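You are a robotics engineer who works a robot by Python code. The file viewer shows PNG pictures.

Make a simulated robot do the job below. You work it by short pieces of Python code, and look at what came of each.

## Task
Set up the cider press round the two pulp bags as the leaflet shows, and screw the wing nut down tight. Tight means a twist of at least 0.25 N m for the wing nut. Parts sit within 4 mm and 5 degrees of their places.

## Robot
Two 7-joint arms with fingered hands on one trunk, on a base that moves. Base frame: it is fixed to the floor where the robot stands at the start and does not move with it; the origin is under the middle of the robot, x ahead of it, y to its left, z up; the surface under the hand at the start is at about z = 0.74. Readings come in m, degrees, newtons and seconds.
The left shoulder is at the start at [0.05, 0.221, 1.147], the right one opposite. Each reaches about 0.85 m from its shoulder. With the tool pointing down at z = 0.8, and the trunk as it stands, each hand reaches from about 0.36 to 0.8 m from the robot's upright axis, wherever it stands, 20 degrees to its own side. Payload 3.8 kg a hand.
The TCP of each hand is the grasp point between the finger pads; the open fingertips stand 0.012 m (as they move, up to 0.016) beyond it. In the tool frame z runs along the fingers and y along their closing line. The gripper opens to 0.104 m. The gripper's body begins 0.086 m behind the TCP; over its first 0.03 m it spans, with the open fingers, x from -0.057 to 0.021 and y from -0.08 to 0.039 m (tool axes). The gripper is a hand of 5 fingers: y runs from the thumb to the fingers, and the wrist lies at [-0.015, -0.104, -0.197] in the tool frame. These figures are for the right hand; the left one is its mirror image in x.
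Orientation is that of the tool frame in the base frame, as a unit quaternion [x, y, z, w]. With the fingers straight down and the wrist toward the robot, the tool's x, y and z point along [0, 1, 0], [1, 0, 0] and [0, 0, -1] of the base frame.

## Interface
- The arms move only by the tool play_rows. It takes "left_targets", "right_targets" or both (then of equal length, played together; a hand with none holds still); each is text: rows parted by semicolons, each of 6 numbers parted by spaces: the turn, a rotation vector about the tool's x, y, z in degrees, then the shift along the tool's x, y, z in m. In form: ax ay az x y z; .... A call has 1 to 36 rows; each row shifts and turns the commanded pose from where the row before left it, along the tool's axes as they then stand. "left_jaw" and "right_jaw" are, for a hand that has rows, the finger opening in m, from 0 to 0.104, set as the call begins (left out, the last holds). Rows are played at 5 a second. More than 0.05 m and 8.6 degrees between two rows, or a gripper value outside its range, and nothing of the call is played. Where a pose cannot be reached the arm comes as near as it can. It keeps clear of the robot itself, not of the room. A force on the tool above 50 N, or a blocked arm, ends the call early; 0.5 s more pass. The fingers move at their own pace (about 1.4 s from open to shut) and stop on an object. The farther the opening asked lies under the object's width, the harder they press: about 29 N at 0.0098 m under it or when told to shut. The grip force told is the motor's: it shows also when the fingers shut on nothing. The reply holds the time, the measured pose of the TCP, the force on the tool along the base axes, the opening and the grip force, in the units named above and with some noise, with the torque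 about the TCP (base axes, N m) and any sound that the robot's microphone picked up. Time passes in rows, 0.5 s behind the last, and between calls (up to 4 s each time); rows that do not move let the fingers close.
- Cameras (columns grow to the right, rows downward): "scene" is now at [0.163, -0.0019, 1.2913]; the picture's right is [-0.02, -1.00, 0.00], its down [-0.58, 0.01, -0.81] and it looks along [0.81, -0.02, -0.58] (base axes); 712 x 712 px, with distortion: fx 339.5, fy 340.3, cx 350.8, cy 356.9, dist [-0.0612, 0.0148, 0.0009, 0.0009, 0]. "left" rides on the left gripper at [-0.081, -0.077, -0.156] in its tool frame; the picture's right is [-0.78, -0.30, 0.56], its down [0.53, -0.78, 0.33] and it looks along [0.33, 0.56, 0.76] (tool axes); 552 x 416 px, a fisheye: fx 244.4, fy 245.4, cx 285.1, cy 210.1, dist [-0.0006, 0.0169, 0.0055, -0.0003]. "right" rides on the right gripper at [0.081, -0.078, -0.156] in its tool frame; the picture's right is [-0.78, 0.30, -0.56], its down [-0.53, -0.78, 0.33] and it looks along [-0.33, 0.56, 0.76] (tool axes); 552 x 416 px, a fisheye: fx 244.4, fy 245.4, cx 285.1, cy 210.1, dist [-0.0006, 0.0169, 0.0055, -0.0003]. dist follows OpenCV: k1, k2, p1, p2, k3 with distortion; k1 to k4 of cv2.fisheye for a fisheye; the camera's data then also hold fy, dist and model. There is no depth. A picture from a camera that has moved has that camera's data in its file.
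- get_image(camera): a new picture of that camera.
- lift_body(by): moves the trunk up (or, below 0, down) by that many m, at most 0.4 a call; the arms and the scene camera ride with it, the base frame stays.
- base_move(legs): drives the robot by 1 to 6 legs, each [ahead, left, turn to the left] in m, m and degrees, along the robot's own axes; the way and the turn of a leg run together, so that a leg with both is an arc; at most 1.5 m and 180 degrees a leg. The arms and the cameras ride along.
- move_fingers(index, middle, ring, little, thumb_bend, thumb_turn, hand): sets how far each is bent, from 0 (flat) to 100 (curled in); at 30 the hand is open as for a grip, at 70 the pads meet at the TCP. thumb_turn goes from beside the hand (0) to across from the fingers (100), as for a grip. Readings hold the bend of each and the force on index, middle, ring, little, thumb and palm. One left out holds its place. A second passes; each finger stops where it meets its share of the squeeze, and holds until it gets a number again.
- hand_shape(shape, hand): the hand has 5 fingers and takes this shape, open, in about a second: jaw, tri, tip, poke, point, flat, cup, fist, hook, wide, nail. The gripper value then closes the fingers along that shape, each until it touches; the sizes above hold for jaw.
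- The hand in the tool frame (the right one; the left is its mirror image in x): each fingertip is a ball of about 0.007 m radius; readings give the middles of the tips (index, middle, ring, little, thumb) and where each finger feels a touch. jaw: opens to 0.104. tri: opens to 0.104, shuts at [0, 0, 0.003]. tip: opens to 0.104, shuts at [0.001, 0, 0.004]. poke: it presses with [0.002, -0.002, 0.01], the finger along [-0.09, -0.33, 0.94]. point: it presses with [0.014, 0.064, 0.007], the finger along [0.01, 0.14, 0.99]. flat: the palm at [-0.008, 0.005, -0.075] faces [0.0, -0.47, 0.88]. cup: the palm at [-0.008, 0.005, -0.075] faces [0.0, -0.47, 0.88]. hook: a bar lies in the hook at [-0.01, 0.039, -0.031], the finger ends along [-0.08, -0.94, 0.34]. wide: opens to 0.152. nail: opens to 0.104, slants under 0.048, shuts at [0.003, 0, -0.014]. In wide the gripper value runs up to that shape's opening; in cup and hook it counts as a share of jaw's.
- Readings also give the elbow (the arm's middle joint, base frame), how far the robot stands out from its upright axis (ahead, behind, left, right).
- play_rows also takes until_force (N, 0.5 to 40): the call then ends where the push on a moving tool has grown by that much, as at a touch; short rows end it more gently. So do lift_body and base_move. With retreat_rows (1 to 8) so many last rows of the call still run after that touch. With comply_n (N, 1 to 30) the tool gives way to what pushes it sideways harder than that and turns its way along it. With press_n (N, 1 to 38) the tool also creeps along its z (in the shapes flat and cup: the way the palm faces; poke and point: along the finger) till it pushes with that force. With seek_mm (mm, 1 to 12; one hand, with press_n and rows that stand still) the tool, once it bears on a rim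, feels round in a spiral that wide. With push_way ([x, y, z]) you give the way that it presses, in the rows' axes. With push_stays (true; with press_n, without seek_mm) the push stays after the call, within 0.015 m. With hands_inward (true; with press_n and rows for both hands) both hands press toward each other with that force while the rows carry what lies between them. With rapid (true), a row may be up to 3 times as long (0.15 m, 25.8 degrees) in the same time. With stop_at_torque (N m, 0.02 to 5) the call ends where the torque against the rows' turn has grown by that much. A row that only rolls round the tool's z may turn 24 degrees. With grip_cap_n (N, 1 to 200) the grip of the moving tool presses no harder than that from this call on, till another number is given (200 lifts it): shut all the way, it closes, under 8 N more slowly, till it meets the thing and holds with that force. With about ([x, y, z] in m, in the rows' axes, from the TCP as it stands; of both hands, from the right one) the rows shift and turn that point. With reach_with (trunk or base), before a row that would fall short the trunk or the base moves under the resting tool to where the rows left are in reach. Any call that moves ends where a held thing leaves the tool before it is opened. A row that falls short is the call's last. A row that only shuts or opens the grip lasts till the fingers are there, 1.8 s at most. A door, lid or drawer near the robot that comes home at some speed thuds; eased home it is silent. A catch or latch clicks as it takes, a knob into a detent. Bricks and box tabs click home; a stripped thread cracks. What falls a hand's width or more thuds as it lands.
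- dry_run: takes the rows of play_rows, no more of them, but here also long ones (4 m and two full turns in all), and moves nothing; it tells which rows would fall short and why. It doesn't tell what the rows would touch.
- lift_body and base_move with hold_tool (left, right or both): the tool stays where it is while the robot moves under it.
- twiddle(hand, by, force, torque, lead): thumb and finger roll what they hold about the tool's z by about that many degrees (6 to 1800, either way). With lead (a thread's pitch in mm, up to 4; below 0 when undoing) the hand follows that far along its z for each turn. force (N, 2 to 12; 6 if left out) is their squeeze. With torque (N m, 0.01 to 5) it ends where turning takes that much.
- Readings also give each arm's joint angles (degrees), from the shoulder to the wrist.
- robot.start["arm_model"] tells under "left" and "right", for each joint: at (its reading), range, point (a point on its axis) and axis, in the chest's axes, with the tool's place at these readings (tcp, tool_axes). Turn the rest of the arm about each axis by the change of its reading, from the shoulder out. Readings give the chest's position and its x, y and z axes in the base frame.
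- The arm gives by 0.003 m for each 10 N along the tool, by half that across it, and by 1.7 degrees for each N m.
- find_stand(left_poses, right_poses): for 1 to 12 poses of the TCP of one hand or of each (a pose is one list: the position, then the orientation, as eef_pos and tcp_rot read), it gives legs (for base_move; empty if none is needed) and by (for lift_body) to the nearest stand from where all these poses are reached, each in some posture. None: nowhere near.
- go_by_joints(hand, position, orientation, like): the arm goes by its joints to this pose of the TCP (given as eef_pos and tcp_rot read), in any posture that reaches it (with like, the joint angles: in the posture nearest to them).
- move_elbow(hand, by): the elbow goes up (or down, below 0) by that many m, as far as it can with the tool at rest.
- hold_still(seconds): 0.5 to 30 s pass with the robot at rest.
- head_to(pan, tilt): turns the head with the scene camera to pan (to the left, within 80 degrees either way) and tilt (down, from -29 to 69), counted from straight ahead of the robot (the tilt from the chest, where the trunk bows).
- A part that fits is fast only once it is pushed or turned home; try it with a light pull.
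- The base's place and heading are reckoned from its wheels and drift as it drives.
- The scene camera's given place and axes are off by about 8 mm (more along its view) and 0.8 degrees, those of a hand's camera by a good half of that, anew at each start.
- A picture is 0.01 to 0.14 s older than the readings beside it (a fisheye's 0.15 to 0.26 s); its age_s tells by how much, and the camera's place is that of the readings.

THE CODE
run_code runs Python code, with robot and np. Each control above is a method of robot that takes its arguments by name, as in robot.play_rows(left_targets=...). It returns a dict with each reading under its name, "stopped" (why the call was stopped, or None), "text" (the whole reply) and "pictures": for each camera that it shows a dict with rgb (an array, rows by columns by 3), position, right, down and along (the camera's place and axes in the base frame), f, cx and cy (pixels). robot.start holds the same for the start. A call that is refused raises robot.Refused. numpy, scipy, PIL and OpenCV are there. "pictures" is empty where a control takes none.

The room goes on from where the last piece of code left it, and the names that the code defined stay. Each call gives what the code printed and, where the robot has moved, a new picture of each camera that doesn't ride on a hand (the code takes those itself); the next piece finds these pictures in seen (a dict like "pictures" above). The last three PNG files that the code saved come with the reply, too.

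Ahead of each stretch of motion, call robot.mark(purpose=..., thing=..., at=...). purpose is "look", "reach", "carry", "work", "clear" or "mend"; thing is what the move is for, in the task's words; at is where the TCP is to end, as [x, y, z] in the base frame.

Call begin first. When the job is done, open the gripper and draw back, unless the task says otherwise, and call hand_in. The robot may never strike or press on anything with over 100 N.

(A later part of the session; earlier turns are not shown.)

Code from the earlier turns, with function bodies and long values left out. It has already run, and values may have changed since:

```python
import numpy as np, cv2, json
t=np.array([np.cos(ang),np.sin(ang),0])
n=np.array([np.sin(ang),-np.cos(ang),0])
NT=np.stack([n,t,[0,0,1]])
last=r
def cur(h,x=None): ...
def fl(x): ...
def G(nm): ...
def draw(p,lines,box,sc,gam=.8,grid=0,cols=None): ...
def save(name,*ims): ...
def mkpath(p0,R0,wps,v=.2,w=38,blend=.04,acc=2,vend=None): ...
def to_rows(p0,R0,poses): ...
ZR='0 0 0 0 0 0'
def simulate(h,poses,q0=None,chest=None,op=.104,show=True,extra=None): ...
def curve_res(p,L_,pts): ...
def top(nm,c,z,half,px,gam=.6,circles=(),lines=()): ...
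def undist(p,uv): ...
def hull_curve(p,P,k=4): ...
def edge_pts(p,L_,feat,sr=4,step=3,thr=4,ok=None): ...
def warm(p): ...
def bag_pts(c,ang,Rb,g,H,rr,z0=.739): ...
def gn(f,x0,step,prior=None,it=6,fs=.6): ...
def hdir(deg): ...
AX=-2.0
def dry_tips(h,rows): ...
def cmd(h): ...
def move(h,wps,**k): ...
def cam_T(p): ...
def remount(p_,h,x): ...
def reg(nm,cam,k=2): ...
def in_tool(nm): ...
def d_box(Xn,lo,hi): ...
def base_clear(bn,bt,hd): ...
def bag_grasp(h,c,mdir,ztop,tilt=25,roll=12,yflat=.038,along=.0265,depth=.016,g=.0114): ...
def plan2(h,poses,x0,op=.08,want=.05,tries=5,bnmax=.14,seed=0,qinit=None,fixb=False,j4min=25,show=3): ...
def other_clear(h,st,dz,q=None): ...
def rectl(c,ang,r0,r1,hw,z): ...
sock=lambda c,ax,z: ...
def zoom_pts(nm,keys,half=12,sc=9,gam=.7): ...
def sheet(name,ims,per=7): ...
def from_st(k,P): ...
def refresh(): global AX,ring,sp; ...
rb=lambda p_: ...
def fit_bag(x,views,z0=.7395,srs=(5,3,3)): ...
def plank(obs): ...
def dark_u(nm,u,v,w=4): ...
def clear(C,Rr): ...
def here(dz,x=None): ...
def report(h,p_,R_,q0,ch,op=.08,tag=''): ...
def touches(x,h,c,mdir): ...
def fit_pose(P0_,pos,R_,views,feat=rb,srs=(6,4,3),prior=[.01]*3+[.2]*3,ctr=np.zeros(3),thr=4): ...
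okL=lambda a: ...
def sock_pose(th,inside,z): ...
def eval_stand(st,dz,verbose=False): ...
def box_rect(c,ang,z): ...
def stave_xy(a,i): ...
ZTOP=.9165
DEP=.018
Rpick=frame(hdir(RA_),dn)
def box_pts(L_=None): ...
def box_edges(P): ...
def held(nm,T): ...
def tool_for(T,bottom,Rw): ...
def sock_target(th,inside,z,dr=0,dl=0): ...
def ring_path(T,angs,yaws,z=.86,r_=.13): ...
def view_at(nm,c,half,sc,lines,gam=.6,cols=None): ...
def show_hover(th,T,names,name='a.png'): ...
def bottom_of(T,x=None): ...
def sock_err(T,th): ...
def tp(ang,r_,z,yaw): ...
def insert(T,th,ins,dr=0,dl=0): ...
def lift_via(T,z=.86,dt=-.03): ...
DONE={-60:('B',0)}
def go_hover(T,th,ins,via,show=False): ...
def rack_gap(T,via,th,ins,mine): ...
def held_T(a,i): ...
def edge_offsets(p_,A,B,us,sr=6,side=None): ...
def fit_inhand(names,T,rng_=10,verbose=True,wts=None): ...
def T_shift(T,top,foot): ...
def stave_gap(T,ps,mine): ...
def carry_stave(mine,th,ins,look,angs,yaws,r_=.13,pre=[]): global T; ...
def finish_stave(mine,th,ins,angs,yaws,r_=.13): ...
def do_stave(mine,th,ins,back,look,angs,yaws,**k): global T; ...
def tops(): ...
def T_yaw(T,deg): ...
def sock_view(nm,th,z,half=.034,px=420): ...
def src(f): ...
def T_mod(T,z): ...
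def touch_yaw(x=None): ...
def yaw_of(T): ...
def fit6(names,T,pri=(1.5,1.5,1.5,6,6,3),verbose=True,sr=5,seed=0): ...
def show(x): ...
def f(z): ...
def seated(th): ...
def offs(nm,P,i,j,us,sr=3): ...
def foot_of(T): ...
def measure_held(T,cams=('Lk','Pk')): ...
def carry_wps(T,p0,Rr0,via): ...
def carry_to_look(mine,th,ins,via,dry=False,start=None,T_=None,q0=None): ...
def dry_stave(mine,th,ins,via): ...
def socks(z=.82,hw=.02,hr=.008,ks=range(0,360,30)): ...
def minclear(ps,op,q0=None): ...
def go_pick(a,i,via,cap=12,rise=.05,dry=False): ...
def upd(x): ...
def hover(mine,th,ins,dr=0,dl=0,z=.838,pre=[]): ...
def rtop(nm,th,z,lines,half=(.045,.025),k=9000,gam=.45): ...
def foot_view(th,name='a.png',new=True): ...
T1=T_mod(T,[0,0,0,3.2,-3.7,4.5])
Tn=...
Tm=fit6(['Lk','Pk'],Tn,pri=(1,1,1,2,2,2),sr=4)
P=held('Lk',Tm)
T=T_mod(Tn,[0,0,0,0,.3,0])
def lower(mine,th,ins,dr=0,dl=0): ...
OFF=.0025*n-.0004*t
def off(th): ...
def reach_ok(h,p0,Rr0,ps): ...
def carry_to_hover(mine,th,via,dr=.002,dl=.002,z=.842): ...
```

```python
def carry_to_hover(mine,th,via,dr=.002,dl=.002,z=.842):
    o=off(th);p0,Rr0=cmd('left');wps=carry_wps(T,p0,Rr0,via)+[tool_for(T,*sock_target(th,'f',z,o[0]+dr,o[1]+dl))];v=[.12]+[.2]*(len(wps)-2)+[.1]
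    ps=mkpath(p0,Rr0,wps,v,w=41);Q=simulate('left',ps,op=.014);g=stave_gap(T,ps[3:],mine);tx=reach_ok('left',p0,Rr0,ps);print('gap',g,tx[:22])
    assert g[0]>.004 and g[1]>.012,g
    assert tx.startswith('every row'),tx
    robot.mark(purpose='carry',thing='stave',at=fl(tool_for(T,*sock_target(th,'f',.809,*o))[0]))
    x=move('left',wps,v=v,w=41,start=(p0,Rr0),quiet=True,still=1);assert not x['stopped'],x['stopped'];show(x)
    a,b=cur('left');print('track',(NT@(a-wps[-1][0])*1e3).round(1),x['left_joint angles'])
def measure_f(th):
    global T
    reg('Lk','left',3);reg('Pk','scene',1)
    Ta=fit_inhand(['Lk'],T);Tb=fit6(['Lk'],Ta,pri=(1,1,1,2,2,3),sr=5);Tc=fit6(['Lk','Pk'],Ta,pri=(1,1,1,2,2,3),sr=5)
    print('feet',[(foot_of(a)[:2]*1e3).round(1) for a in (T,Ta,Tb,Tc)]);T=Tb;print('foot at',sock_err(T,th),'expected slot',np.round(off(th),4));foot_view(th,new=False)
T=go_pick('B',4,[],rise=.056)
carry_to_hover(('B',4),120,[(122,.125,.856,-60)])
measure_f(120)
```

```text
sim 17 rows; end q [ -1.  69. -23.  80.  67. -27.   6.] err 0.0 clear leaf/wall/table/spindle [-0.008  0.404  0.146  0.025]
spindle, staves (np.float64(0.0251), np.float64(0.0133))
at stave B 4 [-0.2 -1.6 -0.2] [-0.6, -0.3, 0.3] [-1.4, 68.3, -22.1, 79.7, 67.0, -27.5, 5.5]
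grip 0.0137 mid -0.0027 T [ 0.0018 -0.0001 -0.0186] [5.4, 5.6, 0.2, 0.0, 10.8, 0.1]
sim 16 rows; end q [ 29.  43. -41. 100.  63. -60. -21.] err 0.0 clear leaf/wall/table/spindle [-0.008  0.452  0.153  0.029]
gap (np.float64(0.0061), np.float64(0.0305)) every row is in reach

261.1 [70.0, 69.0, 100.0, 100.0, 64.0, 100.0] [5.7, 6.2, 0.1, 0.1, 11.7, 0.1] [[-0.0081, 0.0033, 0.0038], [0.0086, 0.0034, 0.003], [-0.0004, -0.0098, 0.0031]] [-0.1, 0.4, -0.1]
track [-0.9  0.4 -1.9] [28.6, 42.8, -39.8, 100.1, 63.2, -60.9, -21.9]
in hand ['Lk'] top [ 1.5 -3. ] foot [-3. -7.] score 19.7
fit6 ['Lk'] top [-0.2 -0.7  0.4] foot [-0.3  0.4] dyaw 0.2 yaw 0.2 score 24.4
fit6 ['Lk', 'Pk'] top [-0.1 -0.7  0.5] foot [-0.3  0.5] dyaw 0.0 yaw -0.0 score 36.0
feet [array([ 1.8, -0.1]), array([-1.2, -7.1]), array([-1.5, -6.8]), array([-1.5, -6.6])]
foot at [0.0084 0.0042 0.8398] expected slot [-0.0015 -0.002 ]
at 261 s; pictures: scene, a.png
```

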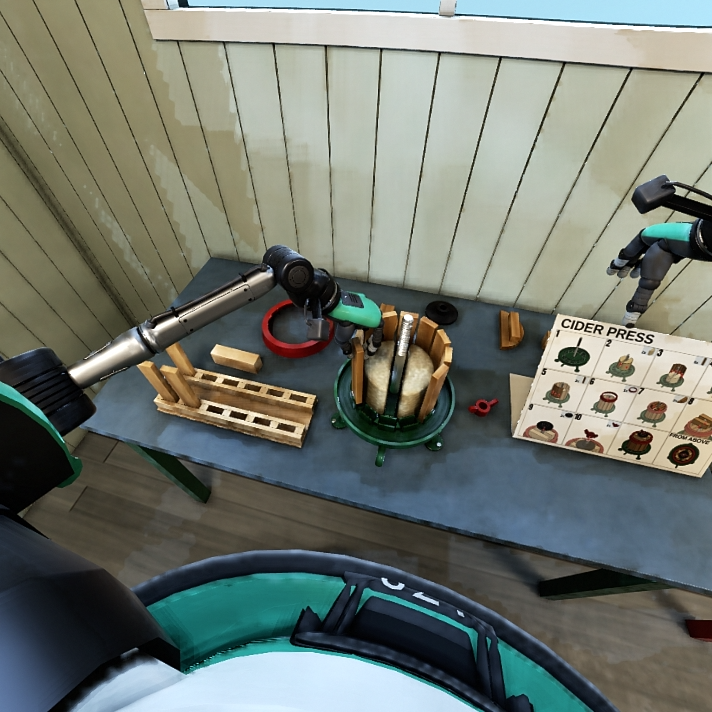

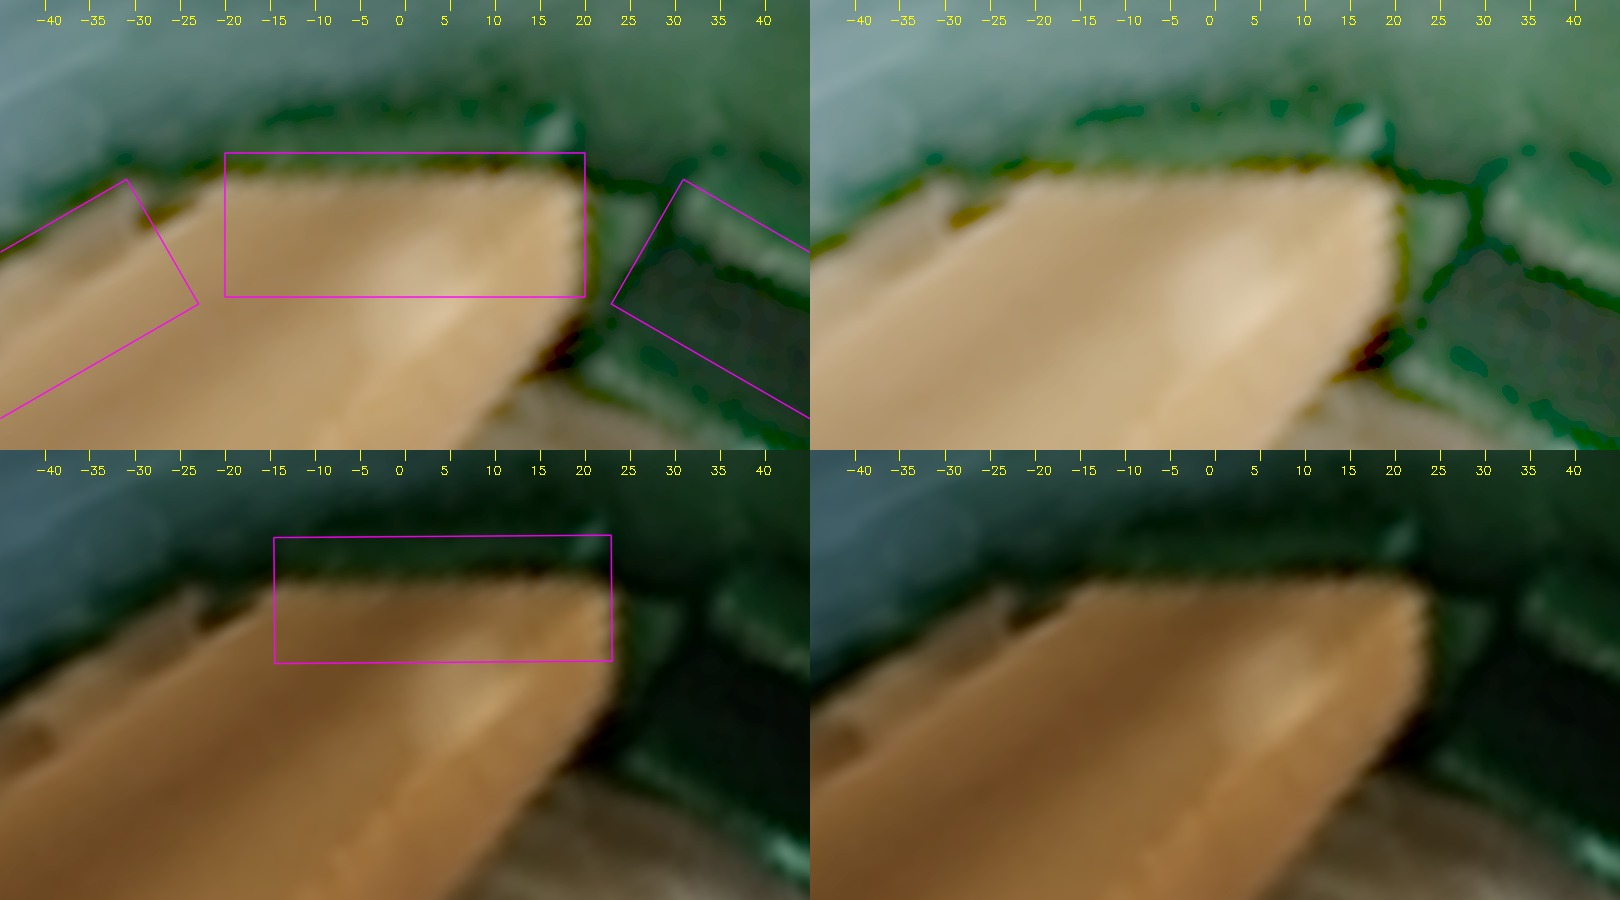

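```python
T=T_mod(T,[0,0,0,0,4.7,0]);print(sock_err(T,120))
hover(('B',4),120,'f',-.0015,-.001,z=.835)
reg('Lk','left',3);Tn=fit6(['Lk'],T,pri=(1,1,1,2,1.5,2),sr=3);print(sock_err(Tn,120));T=Tn;foot_view(120,new=False)
```

```text
[0.0037 0.0042 0.8398]
sim 3 rows; end q [ 29.  42. -41. 100.  60. -60. -20.] err 0.0 clear leaf/wall/table/spindle [0.126 0.45  0.235 0.023]
gap (np.float64(0.0045), np.float64(0.3601)) hover [-0.0012 -0.0006  0.8354] [0.2, -0.6, -0.3] [28.8, 41.8, -40.8, 99.7, 60.5, -60.3, -20.9]
fit6 ['Lk'] top [-0.1  0.1  0.1] foot [0.3 0.1] dyaw -0.2 yaw 0.0 score 25.8
[-0.0013 -0.0009  0.8353]
at 262 s; pictures: scene, a.png
```

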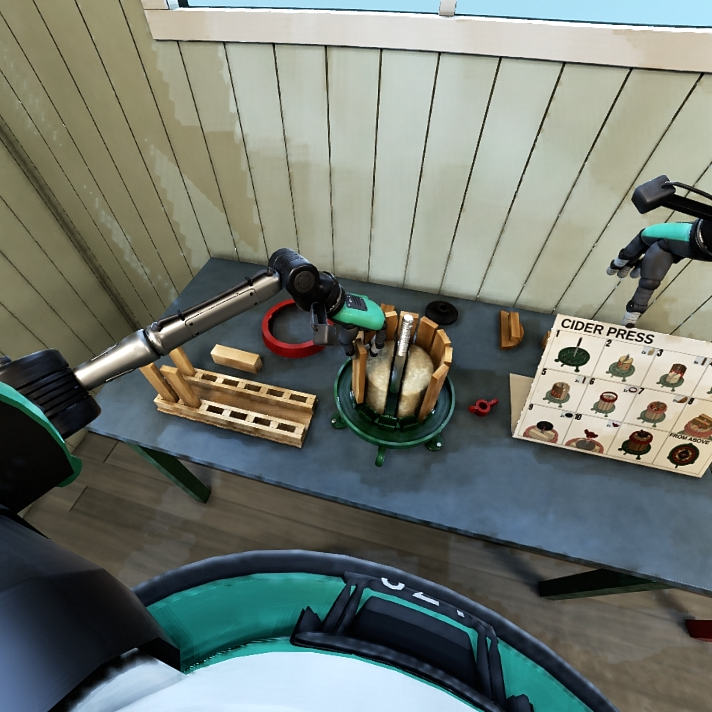

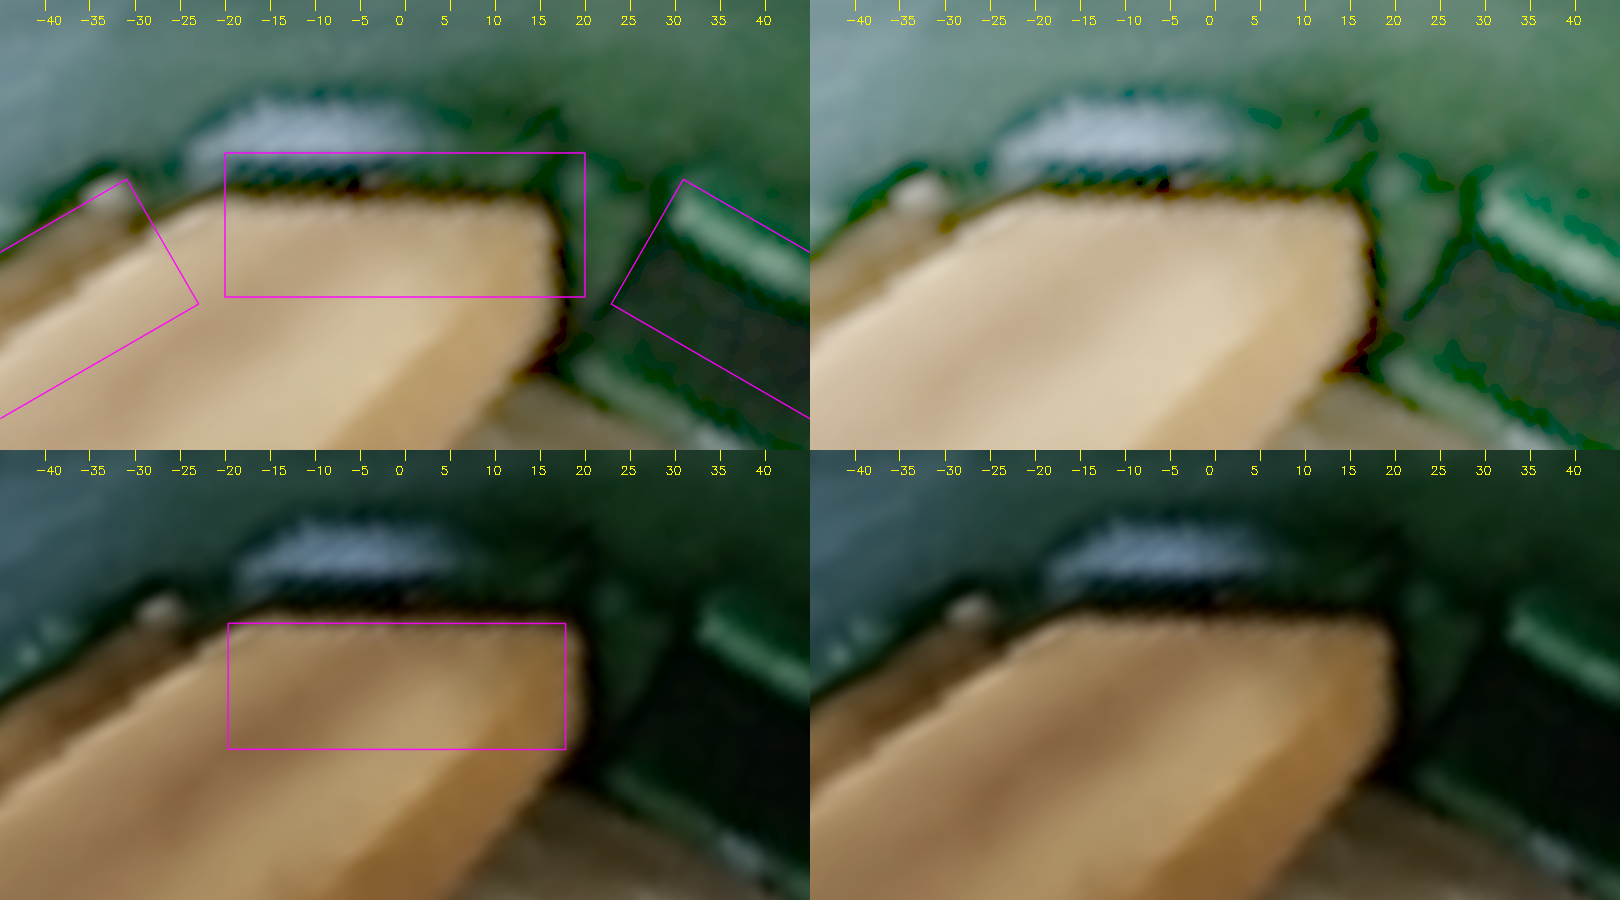

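```python
T=T_mod(T,[0,0,0,-1.6,0,0])
def lower(mine,th,ins,dr=0,dl=0,z1=.832):
    x=move('left',[tool_for(T,*sock_target(th,ins,z_,dr,dl)) for z_ in (z1,.802)],v=.025,acc=0,until_force=3.5,quiet=True)
    e=sock_err(T,th);print('inserted',th,e,x['left_contact_force'],x['left_finger forces'],(x['stopped'] or '')[:20])
    ok=e[2]<.812
    if ok:
        reg('Lk','left',1);Tn=fit6(['Lk'],T,pri=(1,1,3,1,1,1),sr=4);print('foot by picture',sock_err(Tn,th))
        DONE[th]=mine
    return ok
print(lower(('B',4),120,'f',-.0015,-.0013));show(last)
go_pick('F',4,[],rise=.056,dry=True)
```

```text
inserted 120 [-0.0041  0.0005  0.8082] [-0.6, -0.1, -0.4] [5.4, 6.5, 0.0, 0.0, 11.9, 0.0] stopped in row 7 (le
fit6 ['Lk'] top [ 0.2 -0.  -0.4] foot [ 0.3 -0.2] dyaw 0.0 yaw 0.0 score 25.3
foot by picture [-0.0039  0.0003  0.8086]
True
264.1 [69.0, 69.0, 100.0, 100.0, 63.0, 100.0] [5.4, 6.5, 0.0, 0.0, 11.9, 0.0] [[-0.0088, 0.0038, 0.0031], [0.0087, 0.0034, 0.0045], [0.0001, -0.0105, 0.0017]] [-0.6, -0.1, -0.4]
sim 15 rows; end q [  8.  90. -58.  94.  29.  -8.  65.] err 0.0 clear leaf/wall/table/spindle [-0.01   0.449  0.146  0.025]
spindle, staves (np.float64(0.0246), np.float64(0.0129))
at 264 s; pictures: scene
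```

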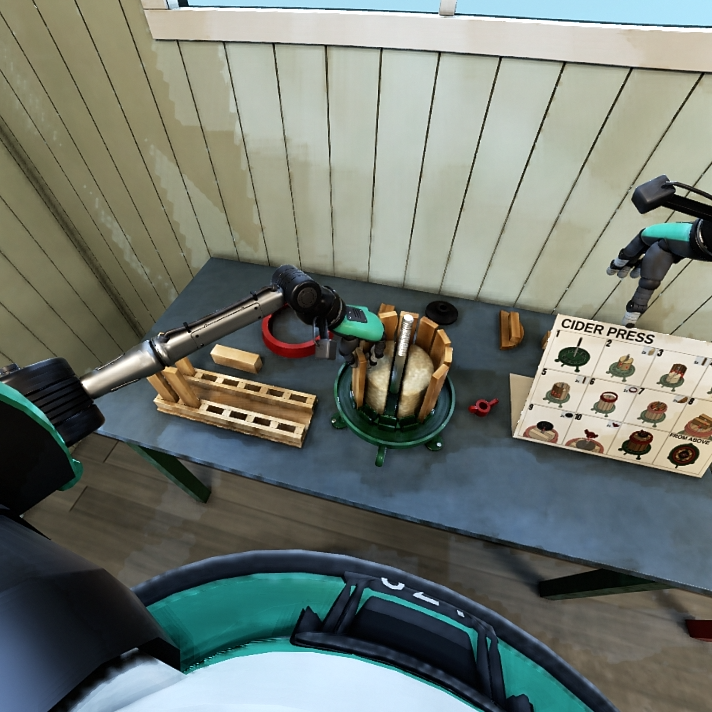

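```python
def go_pick(a,i,via,cap=12,rise=.056,dry=False):
    p0,Rr0=cmd('left');pk=stave_xy(a,i)+[0,0,ZTOP-DEP-.0005]
    wps=[(p0+[0,0,rise],Rr0)]+via+[(pk+[0,0,.055],Rpick),(pk,Rpick)];v=[.12]+[.22]*(len(via)+1)+[.09]
    ps=mkpath(p0,Rr0,wps,v,w=41);Q=simulate('left',ps[2:],op=.036);g=minclear(ps[2:],.036);tx=reach_ok('left',p0,Rr0,ps);print('spindle, staves',g,tx[:21])
    if dry: return
    assert g[0]>.015 and g[1]>.008 and tx.startswith('every row'),tx
    rows=[ZR]+to_rows(p0,Rr0,ps)
    robot.mark(purpose='reach',thing='stave',at=fl(pk))
    assert len(rows)<=36,len(rows)
    x=upd(robot.play_rows(left_targets=';'.join(rows),left_jaw=.036));assert not x['stopped'],x['stopped']
    e=cur('left')[0]-pk;print('at stave',a,i,(NT@e*1e3).round(1),x['left_contact_force'],x['left_joint angles'])
    assert np.linalg.norm(e)<.004 and max(x['left_finger forces'])<1
    x=upd(robot.play_rows(left_targets=ZR,left_jaw=0.0,grip_cap_n=cap))
    if x['left_finger forces'][4]<9: x=upd(robot.play_rows(left_targets=ZR))
    return held_T(a,i)
T=go_pick('F',4,[])
T=T_mod(T,[0,-2,0,0,-2.5,0])
carry_to_hover(('F',4),150,[(146,.135,.856,-30)],dr=.001,dl=.001,z=.840)
measure_f(150)
```

```text
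sim 15 rows; end q [  8.  90. -58.  94.  29.  -8.  65.] err 0.0 clear leaf/wall/table/spindle [-0.01   0.449  0.146  0.025]
spindle, staves (np.float64(0.0246), np.float64(0.0129)) every row is in reach
at stave F 4 [-0.5 -0.2  1.3] [0.5, -0.6, 0.4] [0.9, 90.5, -49.9, 94.1, 33.4, -7.6, 60.8]
grip 0.0147 mid -0.0026 T [-0.0001 -0.     -0.0179] [5.8, 5.6, 0.1, 0.1, 11.4, 0.1]
sim 18 rows; end q [ 28.  44. -50. 114.  31. -63.  31.] err 0.0 clear leaf/wall/table/spindle [-0.008  0.48   0.153  0.025]
gap (np.float64(0.0047), np.float64(0.0302)) every row is in reach

275.5 [68.0, 68.0, 100.0, 100.0, 64.0, 100.0] [5.1, 5.5, 0.0, 0.1, 10.6, 0.0] [[-0.0082, 0.0048, 0.0033], [0.0089, 0.0052, 0.0033], [0.0004, -0.009, 0.0035]] [1.3, 0.1, -1.0]
track [-1.3  1.2  0.6] [26.6, 42.8, -48.3, 113.8, 30.6, -64.0, 29.9]
in hand ['Lk'] top [ 0.6 -0.5] foot [2.  1.2] score 23.7
fit6 ['Lk'] top [0.2 0.  0.1] foot [ 0.1 -0. ] dyaw 0.3 yaw 0.1 score 25.3
fit6 ['Lk', 'Pk'] top [ 1.3 -0.1 -0.4] foot [-0.6 -0.1] dyaw -0.0 yaw -0.2 score 37.8
feet [array([ 0.5, -2.3]), array([ 2.5, -1. ]), array([ 2.6, -1.1]), array([ 1.9, -1.2])]
foot at [-0.0005 -0.0023  0.8405] expected slot [-0.0023 -0.001 ]
at 276 s; pictures: scene, a.png
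```

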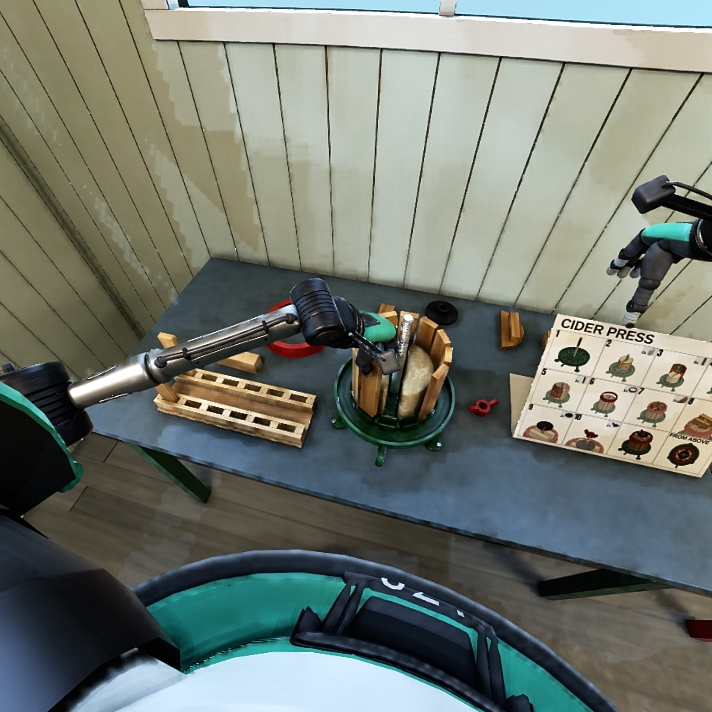

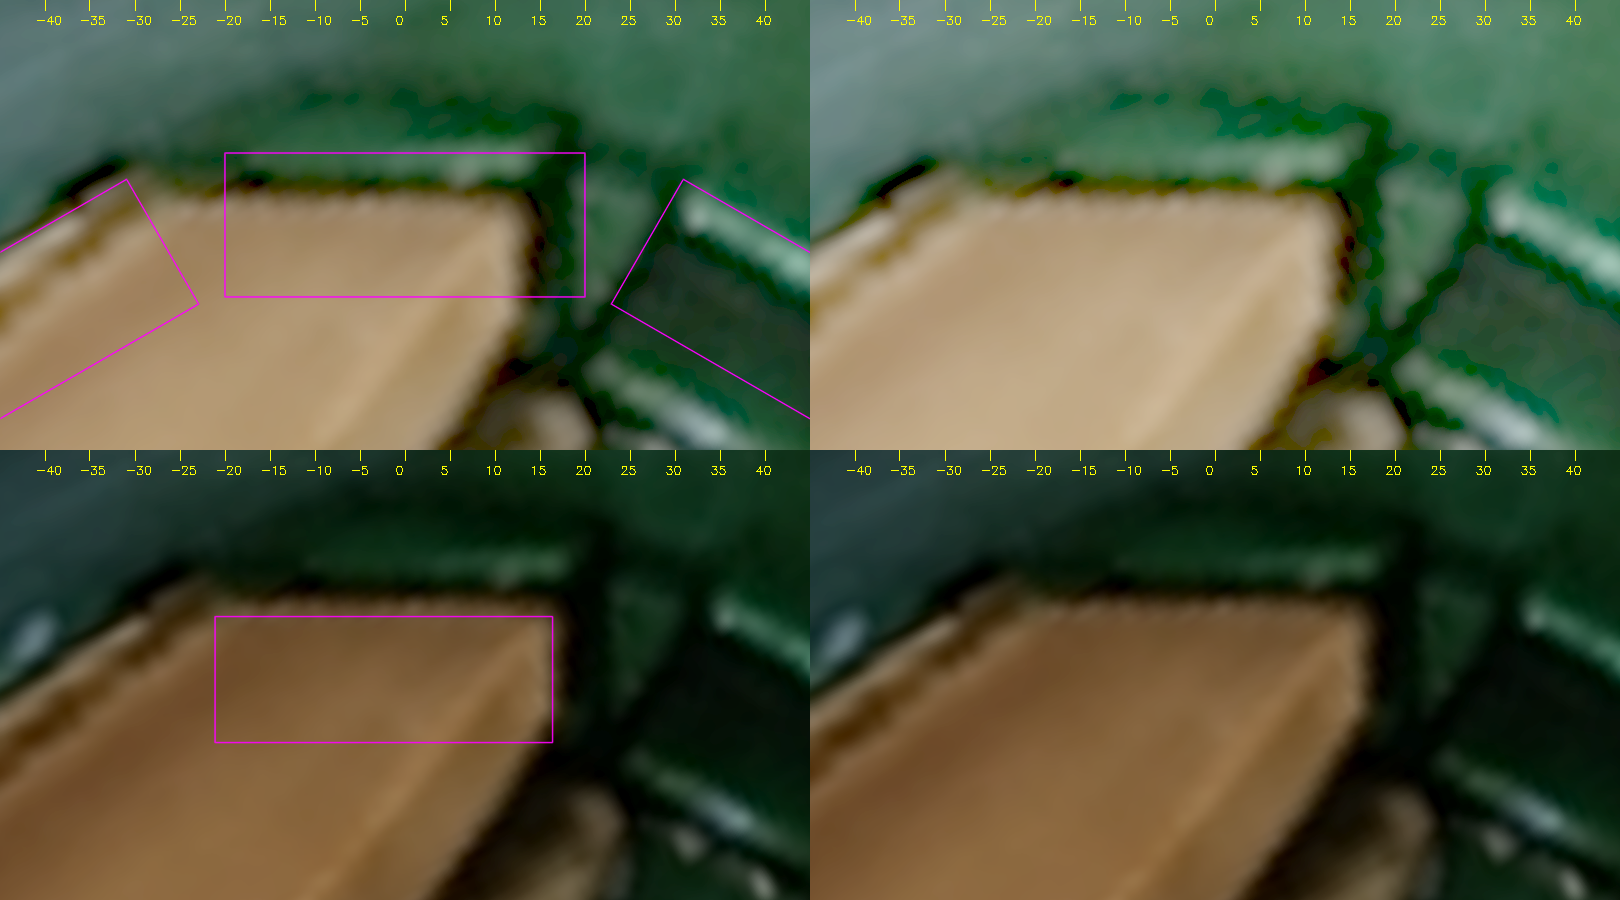

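```python
T=T_mod(T,[0,0,0,-.7,-1.8,0])
print(lower(('F',4),150,'f',-.002,-.0004,z1=.834));show(last)
go_pick('B',5,[],dry=True)
```

```text
inserted 150 [-0.002   0.0016  0.8089] [-0.6, -0.7, 0.7] [5.4, 5.6, 0.0, 0.0, 11.2, 0.0] stopped in row 8 (le
fit6 ['Lk'] top [ 0.5 -0.2 -2.3] foot [0.4 0.8] dyaw 0.1 yaw 0.2 score 25.4
foot by picture [-0.0029  0.0012  0.8112]
True
277.8 [68.0, 68.0, 100.0, 100.0, 64.0, 100.0] [5.4, 5.6, 0.0, 0.0, 11.2, 0.0] [[-0.008, 0.0047, 0.0038], [0.0088, 0.0054, 0.003], [0.0013, -0.0092, 0.0031]] [-0.6, -0.7, 0.7]
sim 17 rows; end q [  9.  71. -35.  67.  94. -24. -19.] err 0.0 clear leaf/wall/table/spindle [-0.008  0.464  0.146  0.023]
spindle, staves (np.float64(0.0234), np.float64(0.0131)) every row is in reach
at 278 s; pictures: scene
```

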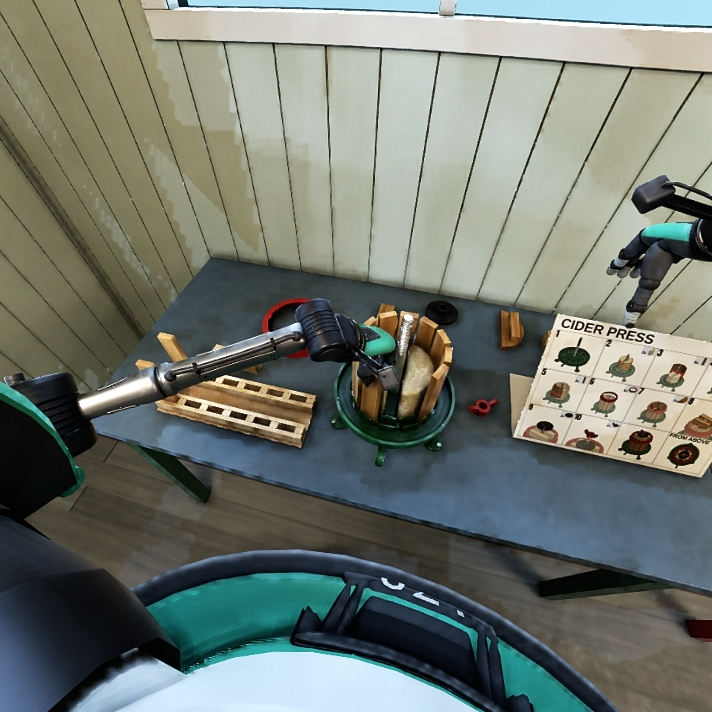

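```python
T=go_pick('B',5,[])
T=T_mod(T,[0,-1.5,0,0,-2.5,0])
carry_to_hover(('B',5),180,[(150,.145,.858,-3),(177,.125,.853,0)],dr=.001,dl=.0015,z=.840)
measure_f(180)
```

```text
sim 17 rows; end q [  9.  71. -35.  67.  94. -24. -19.] err 0.0 clear leaf/wall/table/spindle [-0.008  0.464  0.146  0.023]
spindle, staves (np.float64(0.0234), np.float64(0.0131)) every row is in reach
at stave B 5 [-0.3 -0.8  0. ] [-0.3, 0.3, -0.5] [8.7, 71.4, -34.3, 67.1, 94.4, -24.2, -19.0]
grip 0.0138 mid -0.001 T [ 0.0007  0.0005 -0.0185] [4.6, 5.4, 0.0, 0.0, 9.9, 0.0]
sim 21 rows; end q [ 28.  28. -55. 112.   6. -87.  63.] err 0.0 clear leaf/wall/table/spindle [-0.008  0.467  0.152  0.026]
gap (np.float64(0.0045), np.float64(0.0588)) every row is in reach

289.4 [67.0, 68.0, 100.0, 100.0, 65.0, 100.0] [5.5, 5.6, 0.1, 0.0, 11.1, 0.0] [[-0.0077, 0.0054, 0.0037], [0.0086, 0.0063, 0.0036], [0.0007, -0.0081, 0.0028]] [-0.2, 1.0, -0.2]
track [-0.8 -1.6 -2.6] [27.4, 27.2, -54.8, 111.9, 5.1, -86.7, 62.5]
in hand ['Lk'] top [ 1.5 -0.2] foot [-1.5  0.8] score 24.0
fit6 ['Lk'] top [ 0.2  0.2 -0.1] foot [-0.  -0.1] dyaw -0.2 yaw -0.3 score 25.6
fit6 ['Lk', 'Pk'] top [ 0.2  0.2 -0.1] foot [-0.  -0.1] dyaw -0.2 yaw -0.3 score 35.5
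feet [array([ 1.1, -1.8]), array([-0.4, -1.1]), array([-0.5, -1.2]), array([-0.5, -1.2])]
foot at [-0.0016  0.0047  0.8376] expected slot [-0.0025  0.0003]
at 289 s; pictures: scene, a.png
```

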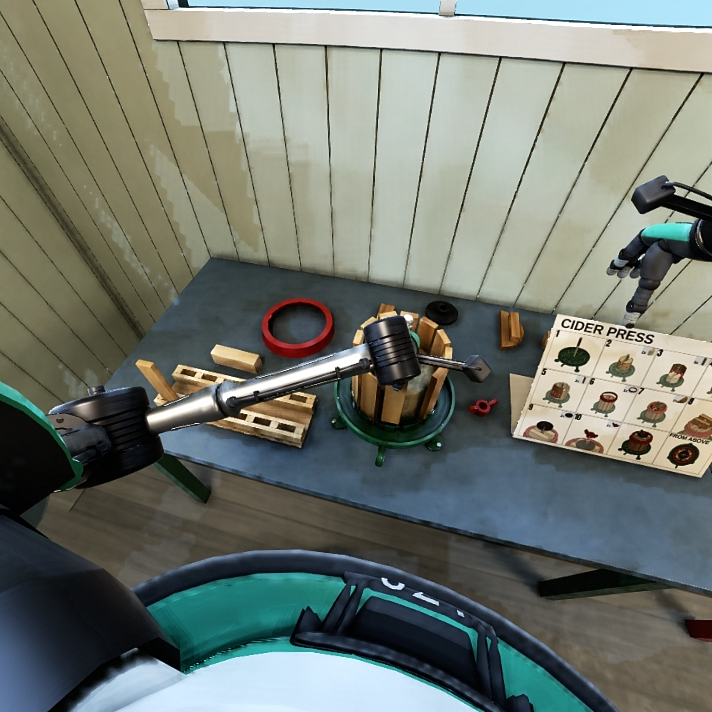

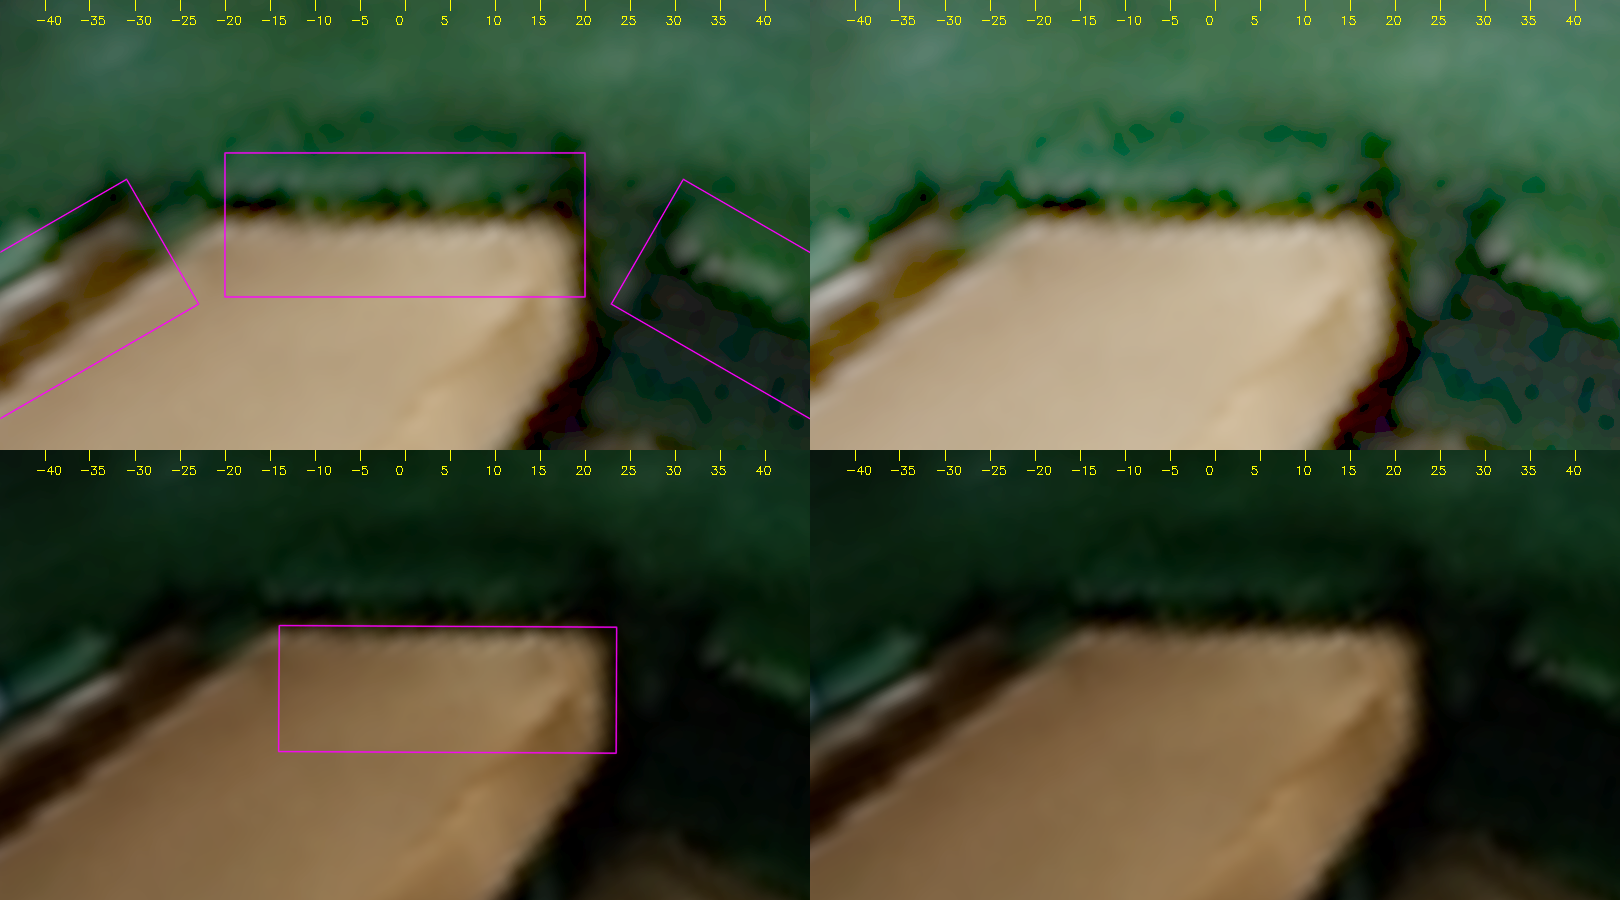

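```python
T=T_mod(T,[0,0,0,1.1,0,0])
hover(('B',5),180,'f',-.003,-.0006,z=.835)
reg('Lk','left',6);Tn=fit6(['Lk'],T,pri=(1,1,1,2,1.5,2),sr=3);print(sock_err(Tn,180));foot_view(180,new=False)
reg('Rk','right',3);reg('Pk','scene',3)
P=held('Lk',T);zf=P[1::2,2].mean()
sheet('b.png',[rtop(nm,180,z_,l,gam=g) for nm in ('Pk','Rk') for z_,l,g in ((.82,socks(),.4),(zf,[P[[1,3,7,5,1]]],.7))],2)
```

```text
sim 3 rows; end q [ 28.  27. -55. 111.   5. -87.  62.] err 0.0 clear leaf/wall/table/spindle [0.172 0.507 0.234 0.025]
gap (np.float64(0.003), np.float64(0.4841)) hover [-0.0031  0.0006  0.8341] [0.6, 0.2, -0.4] [27.4, 27.0, -55.0, 111.1, 4.9, -86.3, 62.4]
fit6 ['Lk'] top [ 0.1 -0.1  0.1] foot [-0.3  0. ] dyaw -0.6 yaw -0.9 score 26.0
[-0.0031  0.0009  0.834 ]
at 290 s; pictures: scene, a.png, b.png
```

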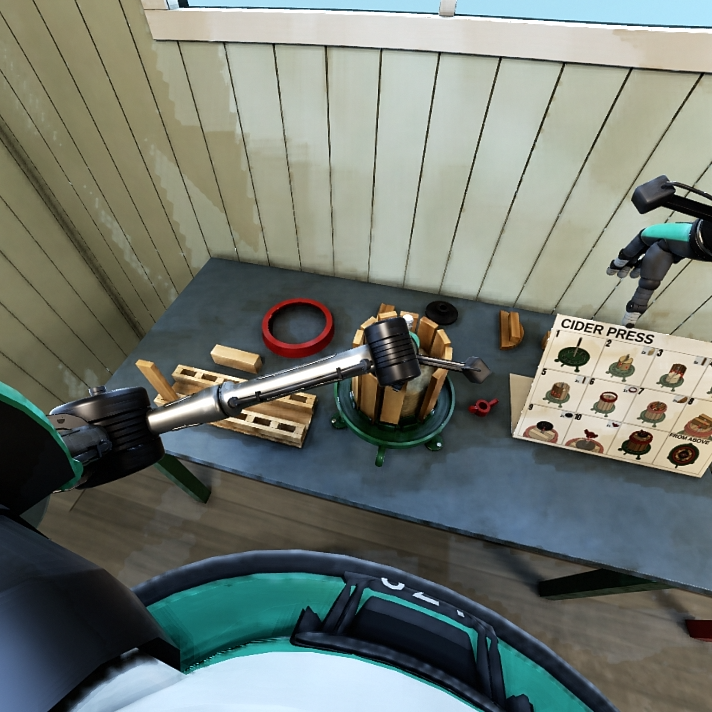

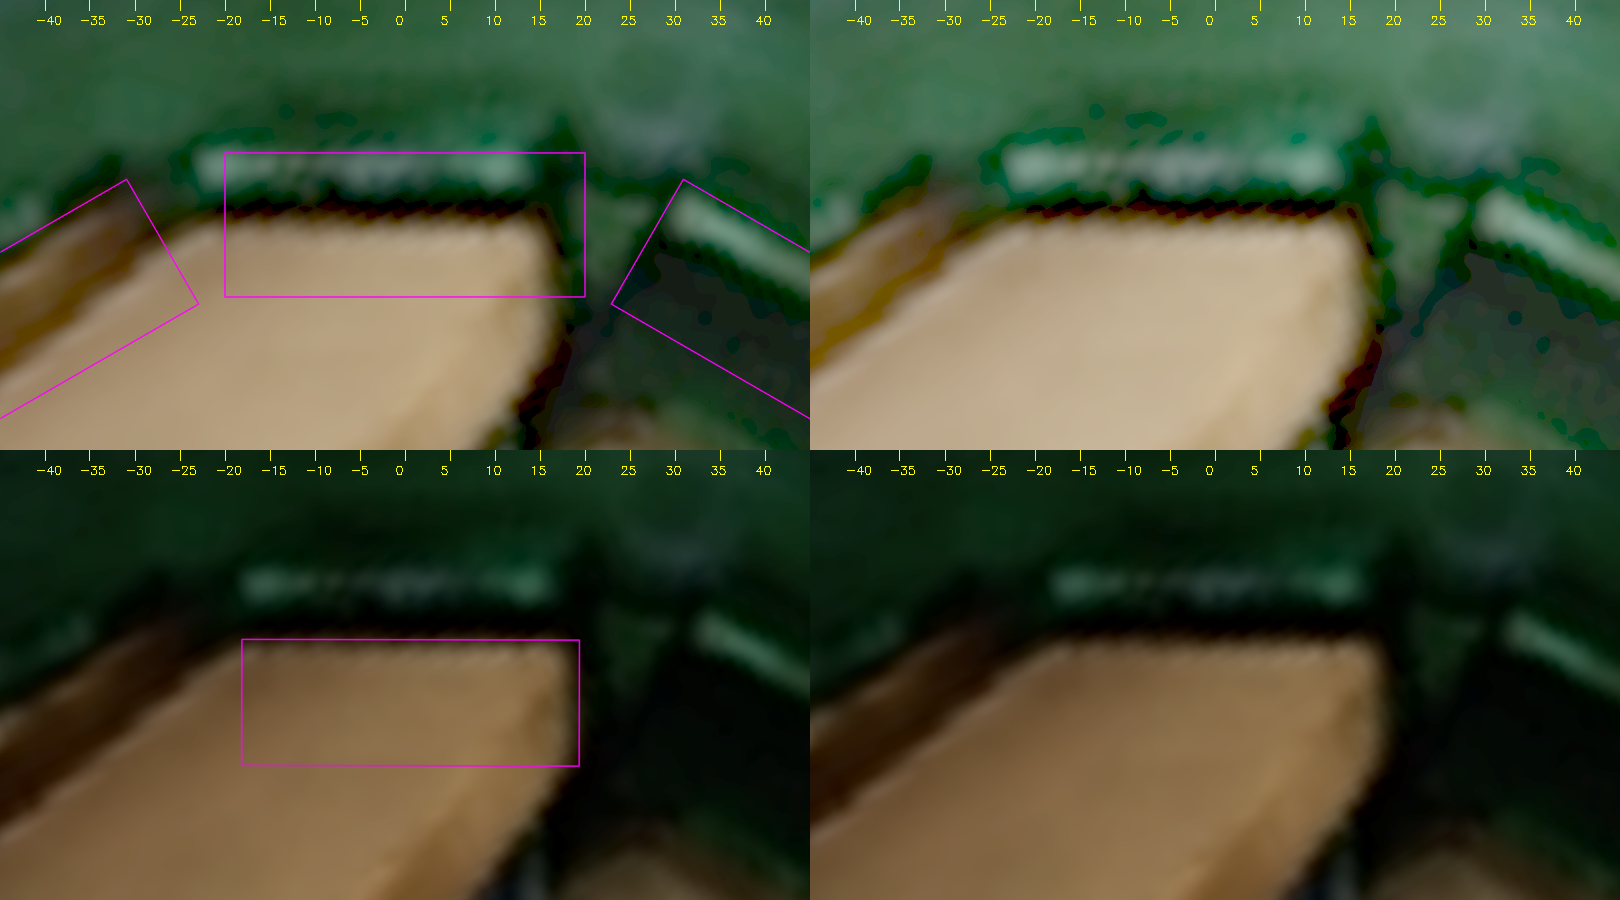

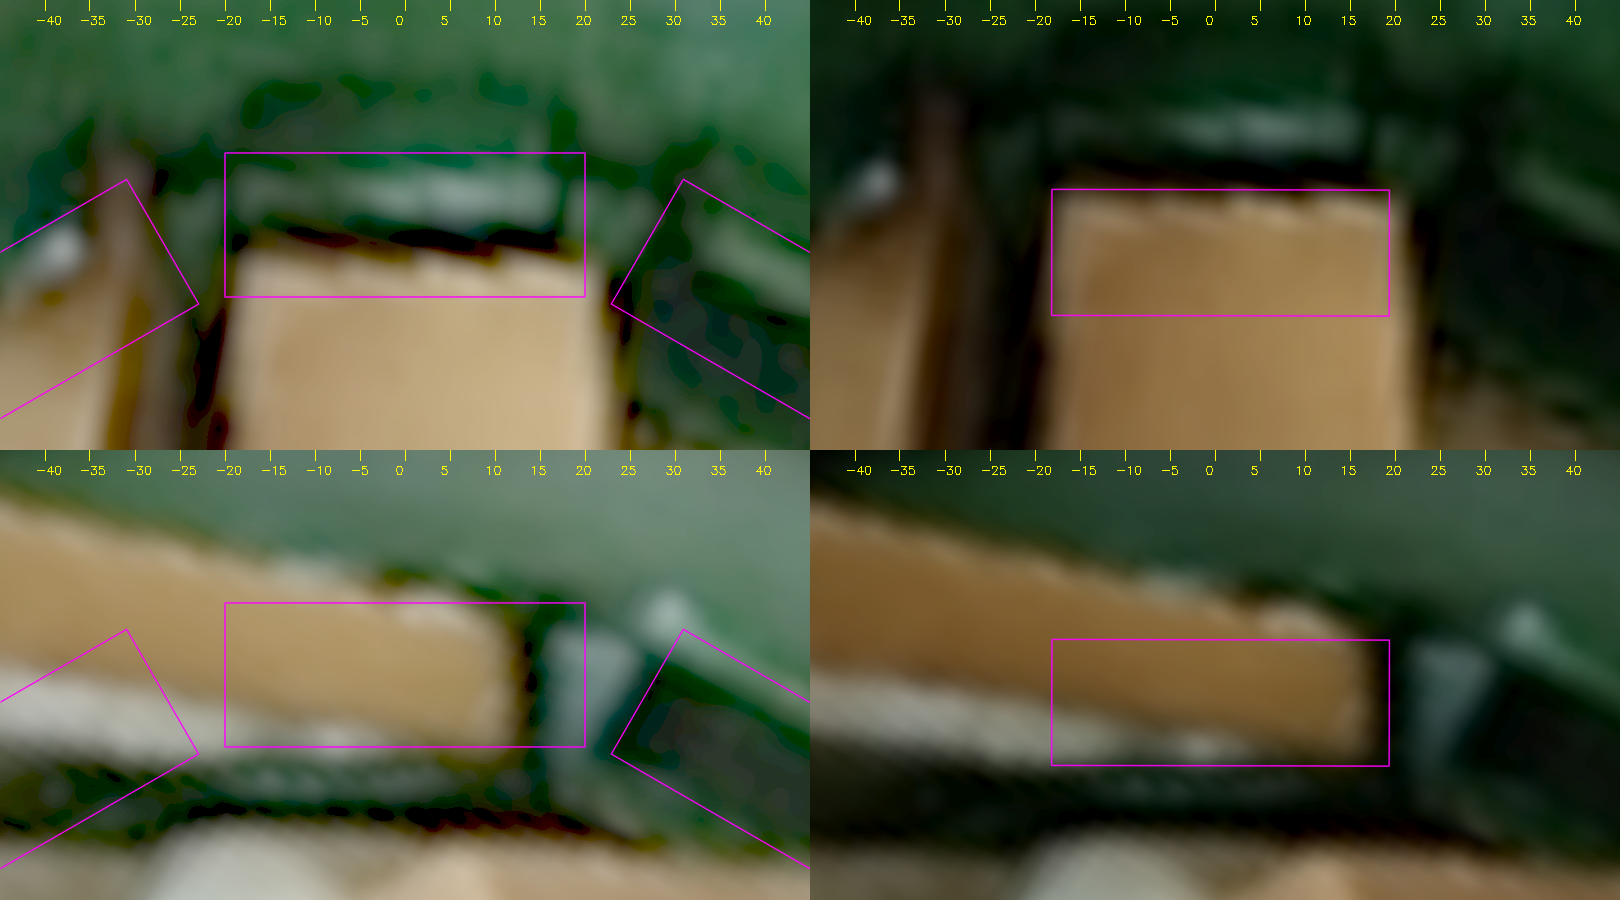

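```python
print(lower(('B',5),180,'f',-.0033,-.0012));show(last)
go_pick('F',5,[],dry=True)
```

```text
inserted 180 [-0.0035  0.0011  0.8074] [0.7, 0.1, 0.8] [5.5, 6.0, 0.0, 0.0, 11.8, 0.0] stopped in row 7 (le
fit6 ['Lk'] top [ 0.1  0.  -0.6] foot [ 0.9 -0.8] dyaw 0.1 yaw -0.1 score 24.9
foot by picture [-0.0027  0.0002  0.808 ]
True
292.5 [67.0, 68.0, 100.0, 100.0, 65.0, 100.0] [5.5, 6.0, 0.0, 0.0, 11.8, 0.0] [[-0.0081, 0.0064, 0.0031], [0.0089, 0.0058, 0.004], [-0.0003, -0.0084, 0.0029]] [0.7, 0.1, 0.8]
sim 18 rows; end q [-56.  95.   1.  83.  27.   4.  73.] err 0.0 clear leaf/wall/table/spindle [-0.01   0.504  0.146  0.022]
spindle, staves (np.float64(0.0217), np.float64(0.0117)) every row is in reach
at 292 s; pictures: scene
```

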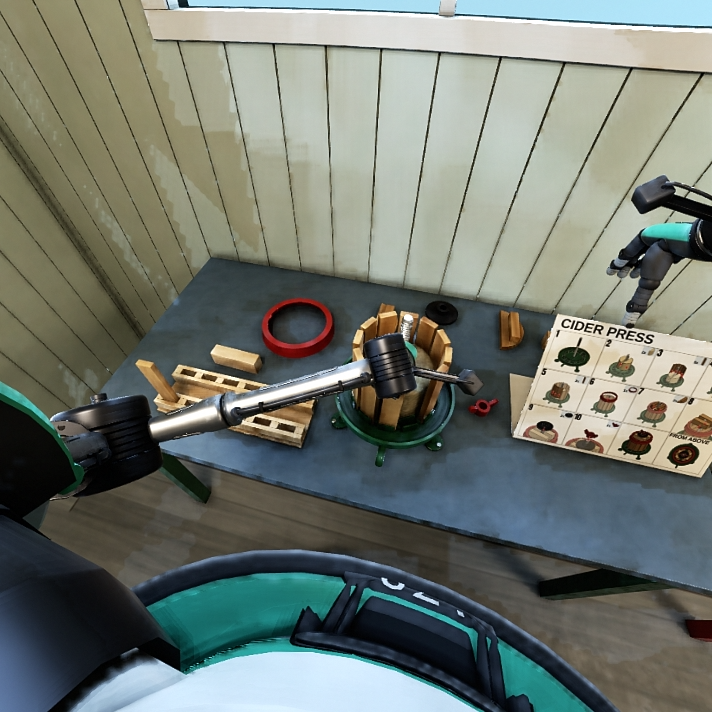

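```python
T=go_pick('F',5,[])
T=T_mod(T,[0,-1.5,0,0,-2.5,0])
carry_to_hover(('F',5),210,[(165,.155,.858,5),(195,.14,.855,25),(210,.125,.85,30)],dr=.008,dl=0,z=.841)
measure_f(210)
```

```text
sim 18 rows; end q [-56.  95.   1.  83.  27.   4.  73.] err 0.0 clear leaf/wall/table/spindle [-0.01   0.504  0.146  0.022]
spindle, staves (np.float64(0.0217), np.float64(0.0117)) every row is in reach
at stave F 5 [-0.3 -1.3  0.4] [-0.6, -0.1, -0.3] [-58.7, 95.2, 3.9, 82.8, 21.1, 4.3, 78.1]
grip 0.0143 mid -0.0026 T [ 0.0014  0.0003 -0.0181] [5.0, 7.4, 0.0, 0.1, 12.4, 0.0]
sim 23 rows; end q [  34.    9.  -60.   96.   -4. -106.   88.] err 0.0 clear leaf/wall/table/spindle [-0.008  0.505  0.152  0.034]
gap (np.float64(0.0074), 9) every row is in reach

305.6 [68.0, 69.0, 100.0, 100.0, 65.0, 100.0] [4.2, 7.5, 0.0, 0.0, 11.8, 0.1] [[-0.0094, 0.0041, 0.0039], [0.0083, 0.0039, 0.0033], [0.0005, -0.0093, 0.004]] [-0.3, -0.5, -0.8]
track [-0.2  0.5  0.6] [34.1, 9.3, -59.7, 95.5, -4.3, -106.0, 88.0]
in hand ['Lk'] top [ 0.  -1.5] foot [0.8 1.5] score 22.1
fit6 ['Lk'] top [-0.3 -0.4  0.4] foot [0.1 0.2] dyaw -4.1 yaw -4.1 score 24.0
fit6 ['Lk', 'Pk'] top [-0.4 -0.5  0.3] foot [0.  0.1] dyaw -4.1 yaw -4.1 score 36.1
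feet [array([ 1.8, -2.4]), array([ 2.6, -0.9]), array([ 2.7, -0.7]), array([ 2.6, -0.8])]
foot at [0.0039 0.0004 0.8412] expected slot [-0.002   0.0015]
at 306 s; pictures: scene, a.png
```

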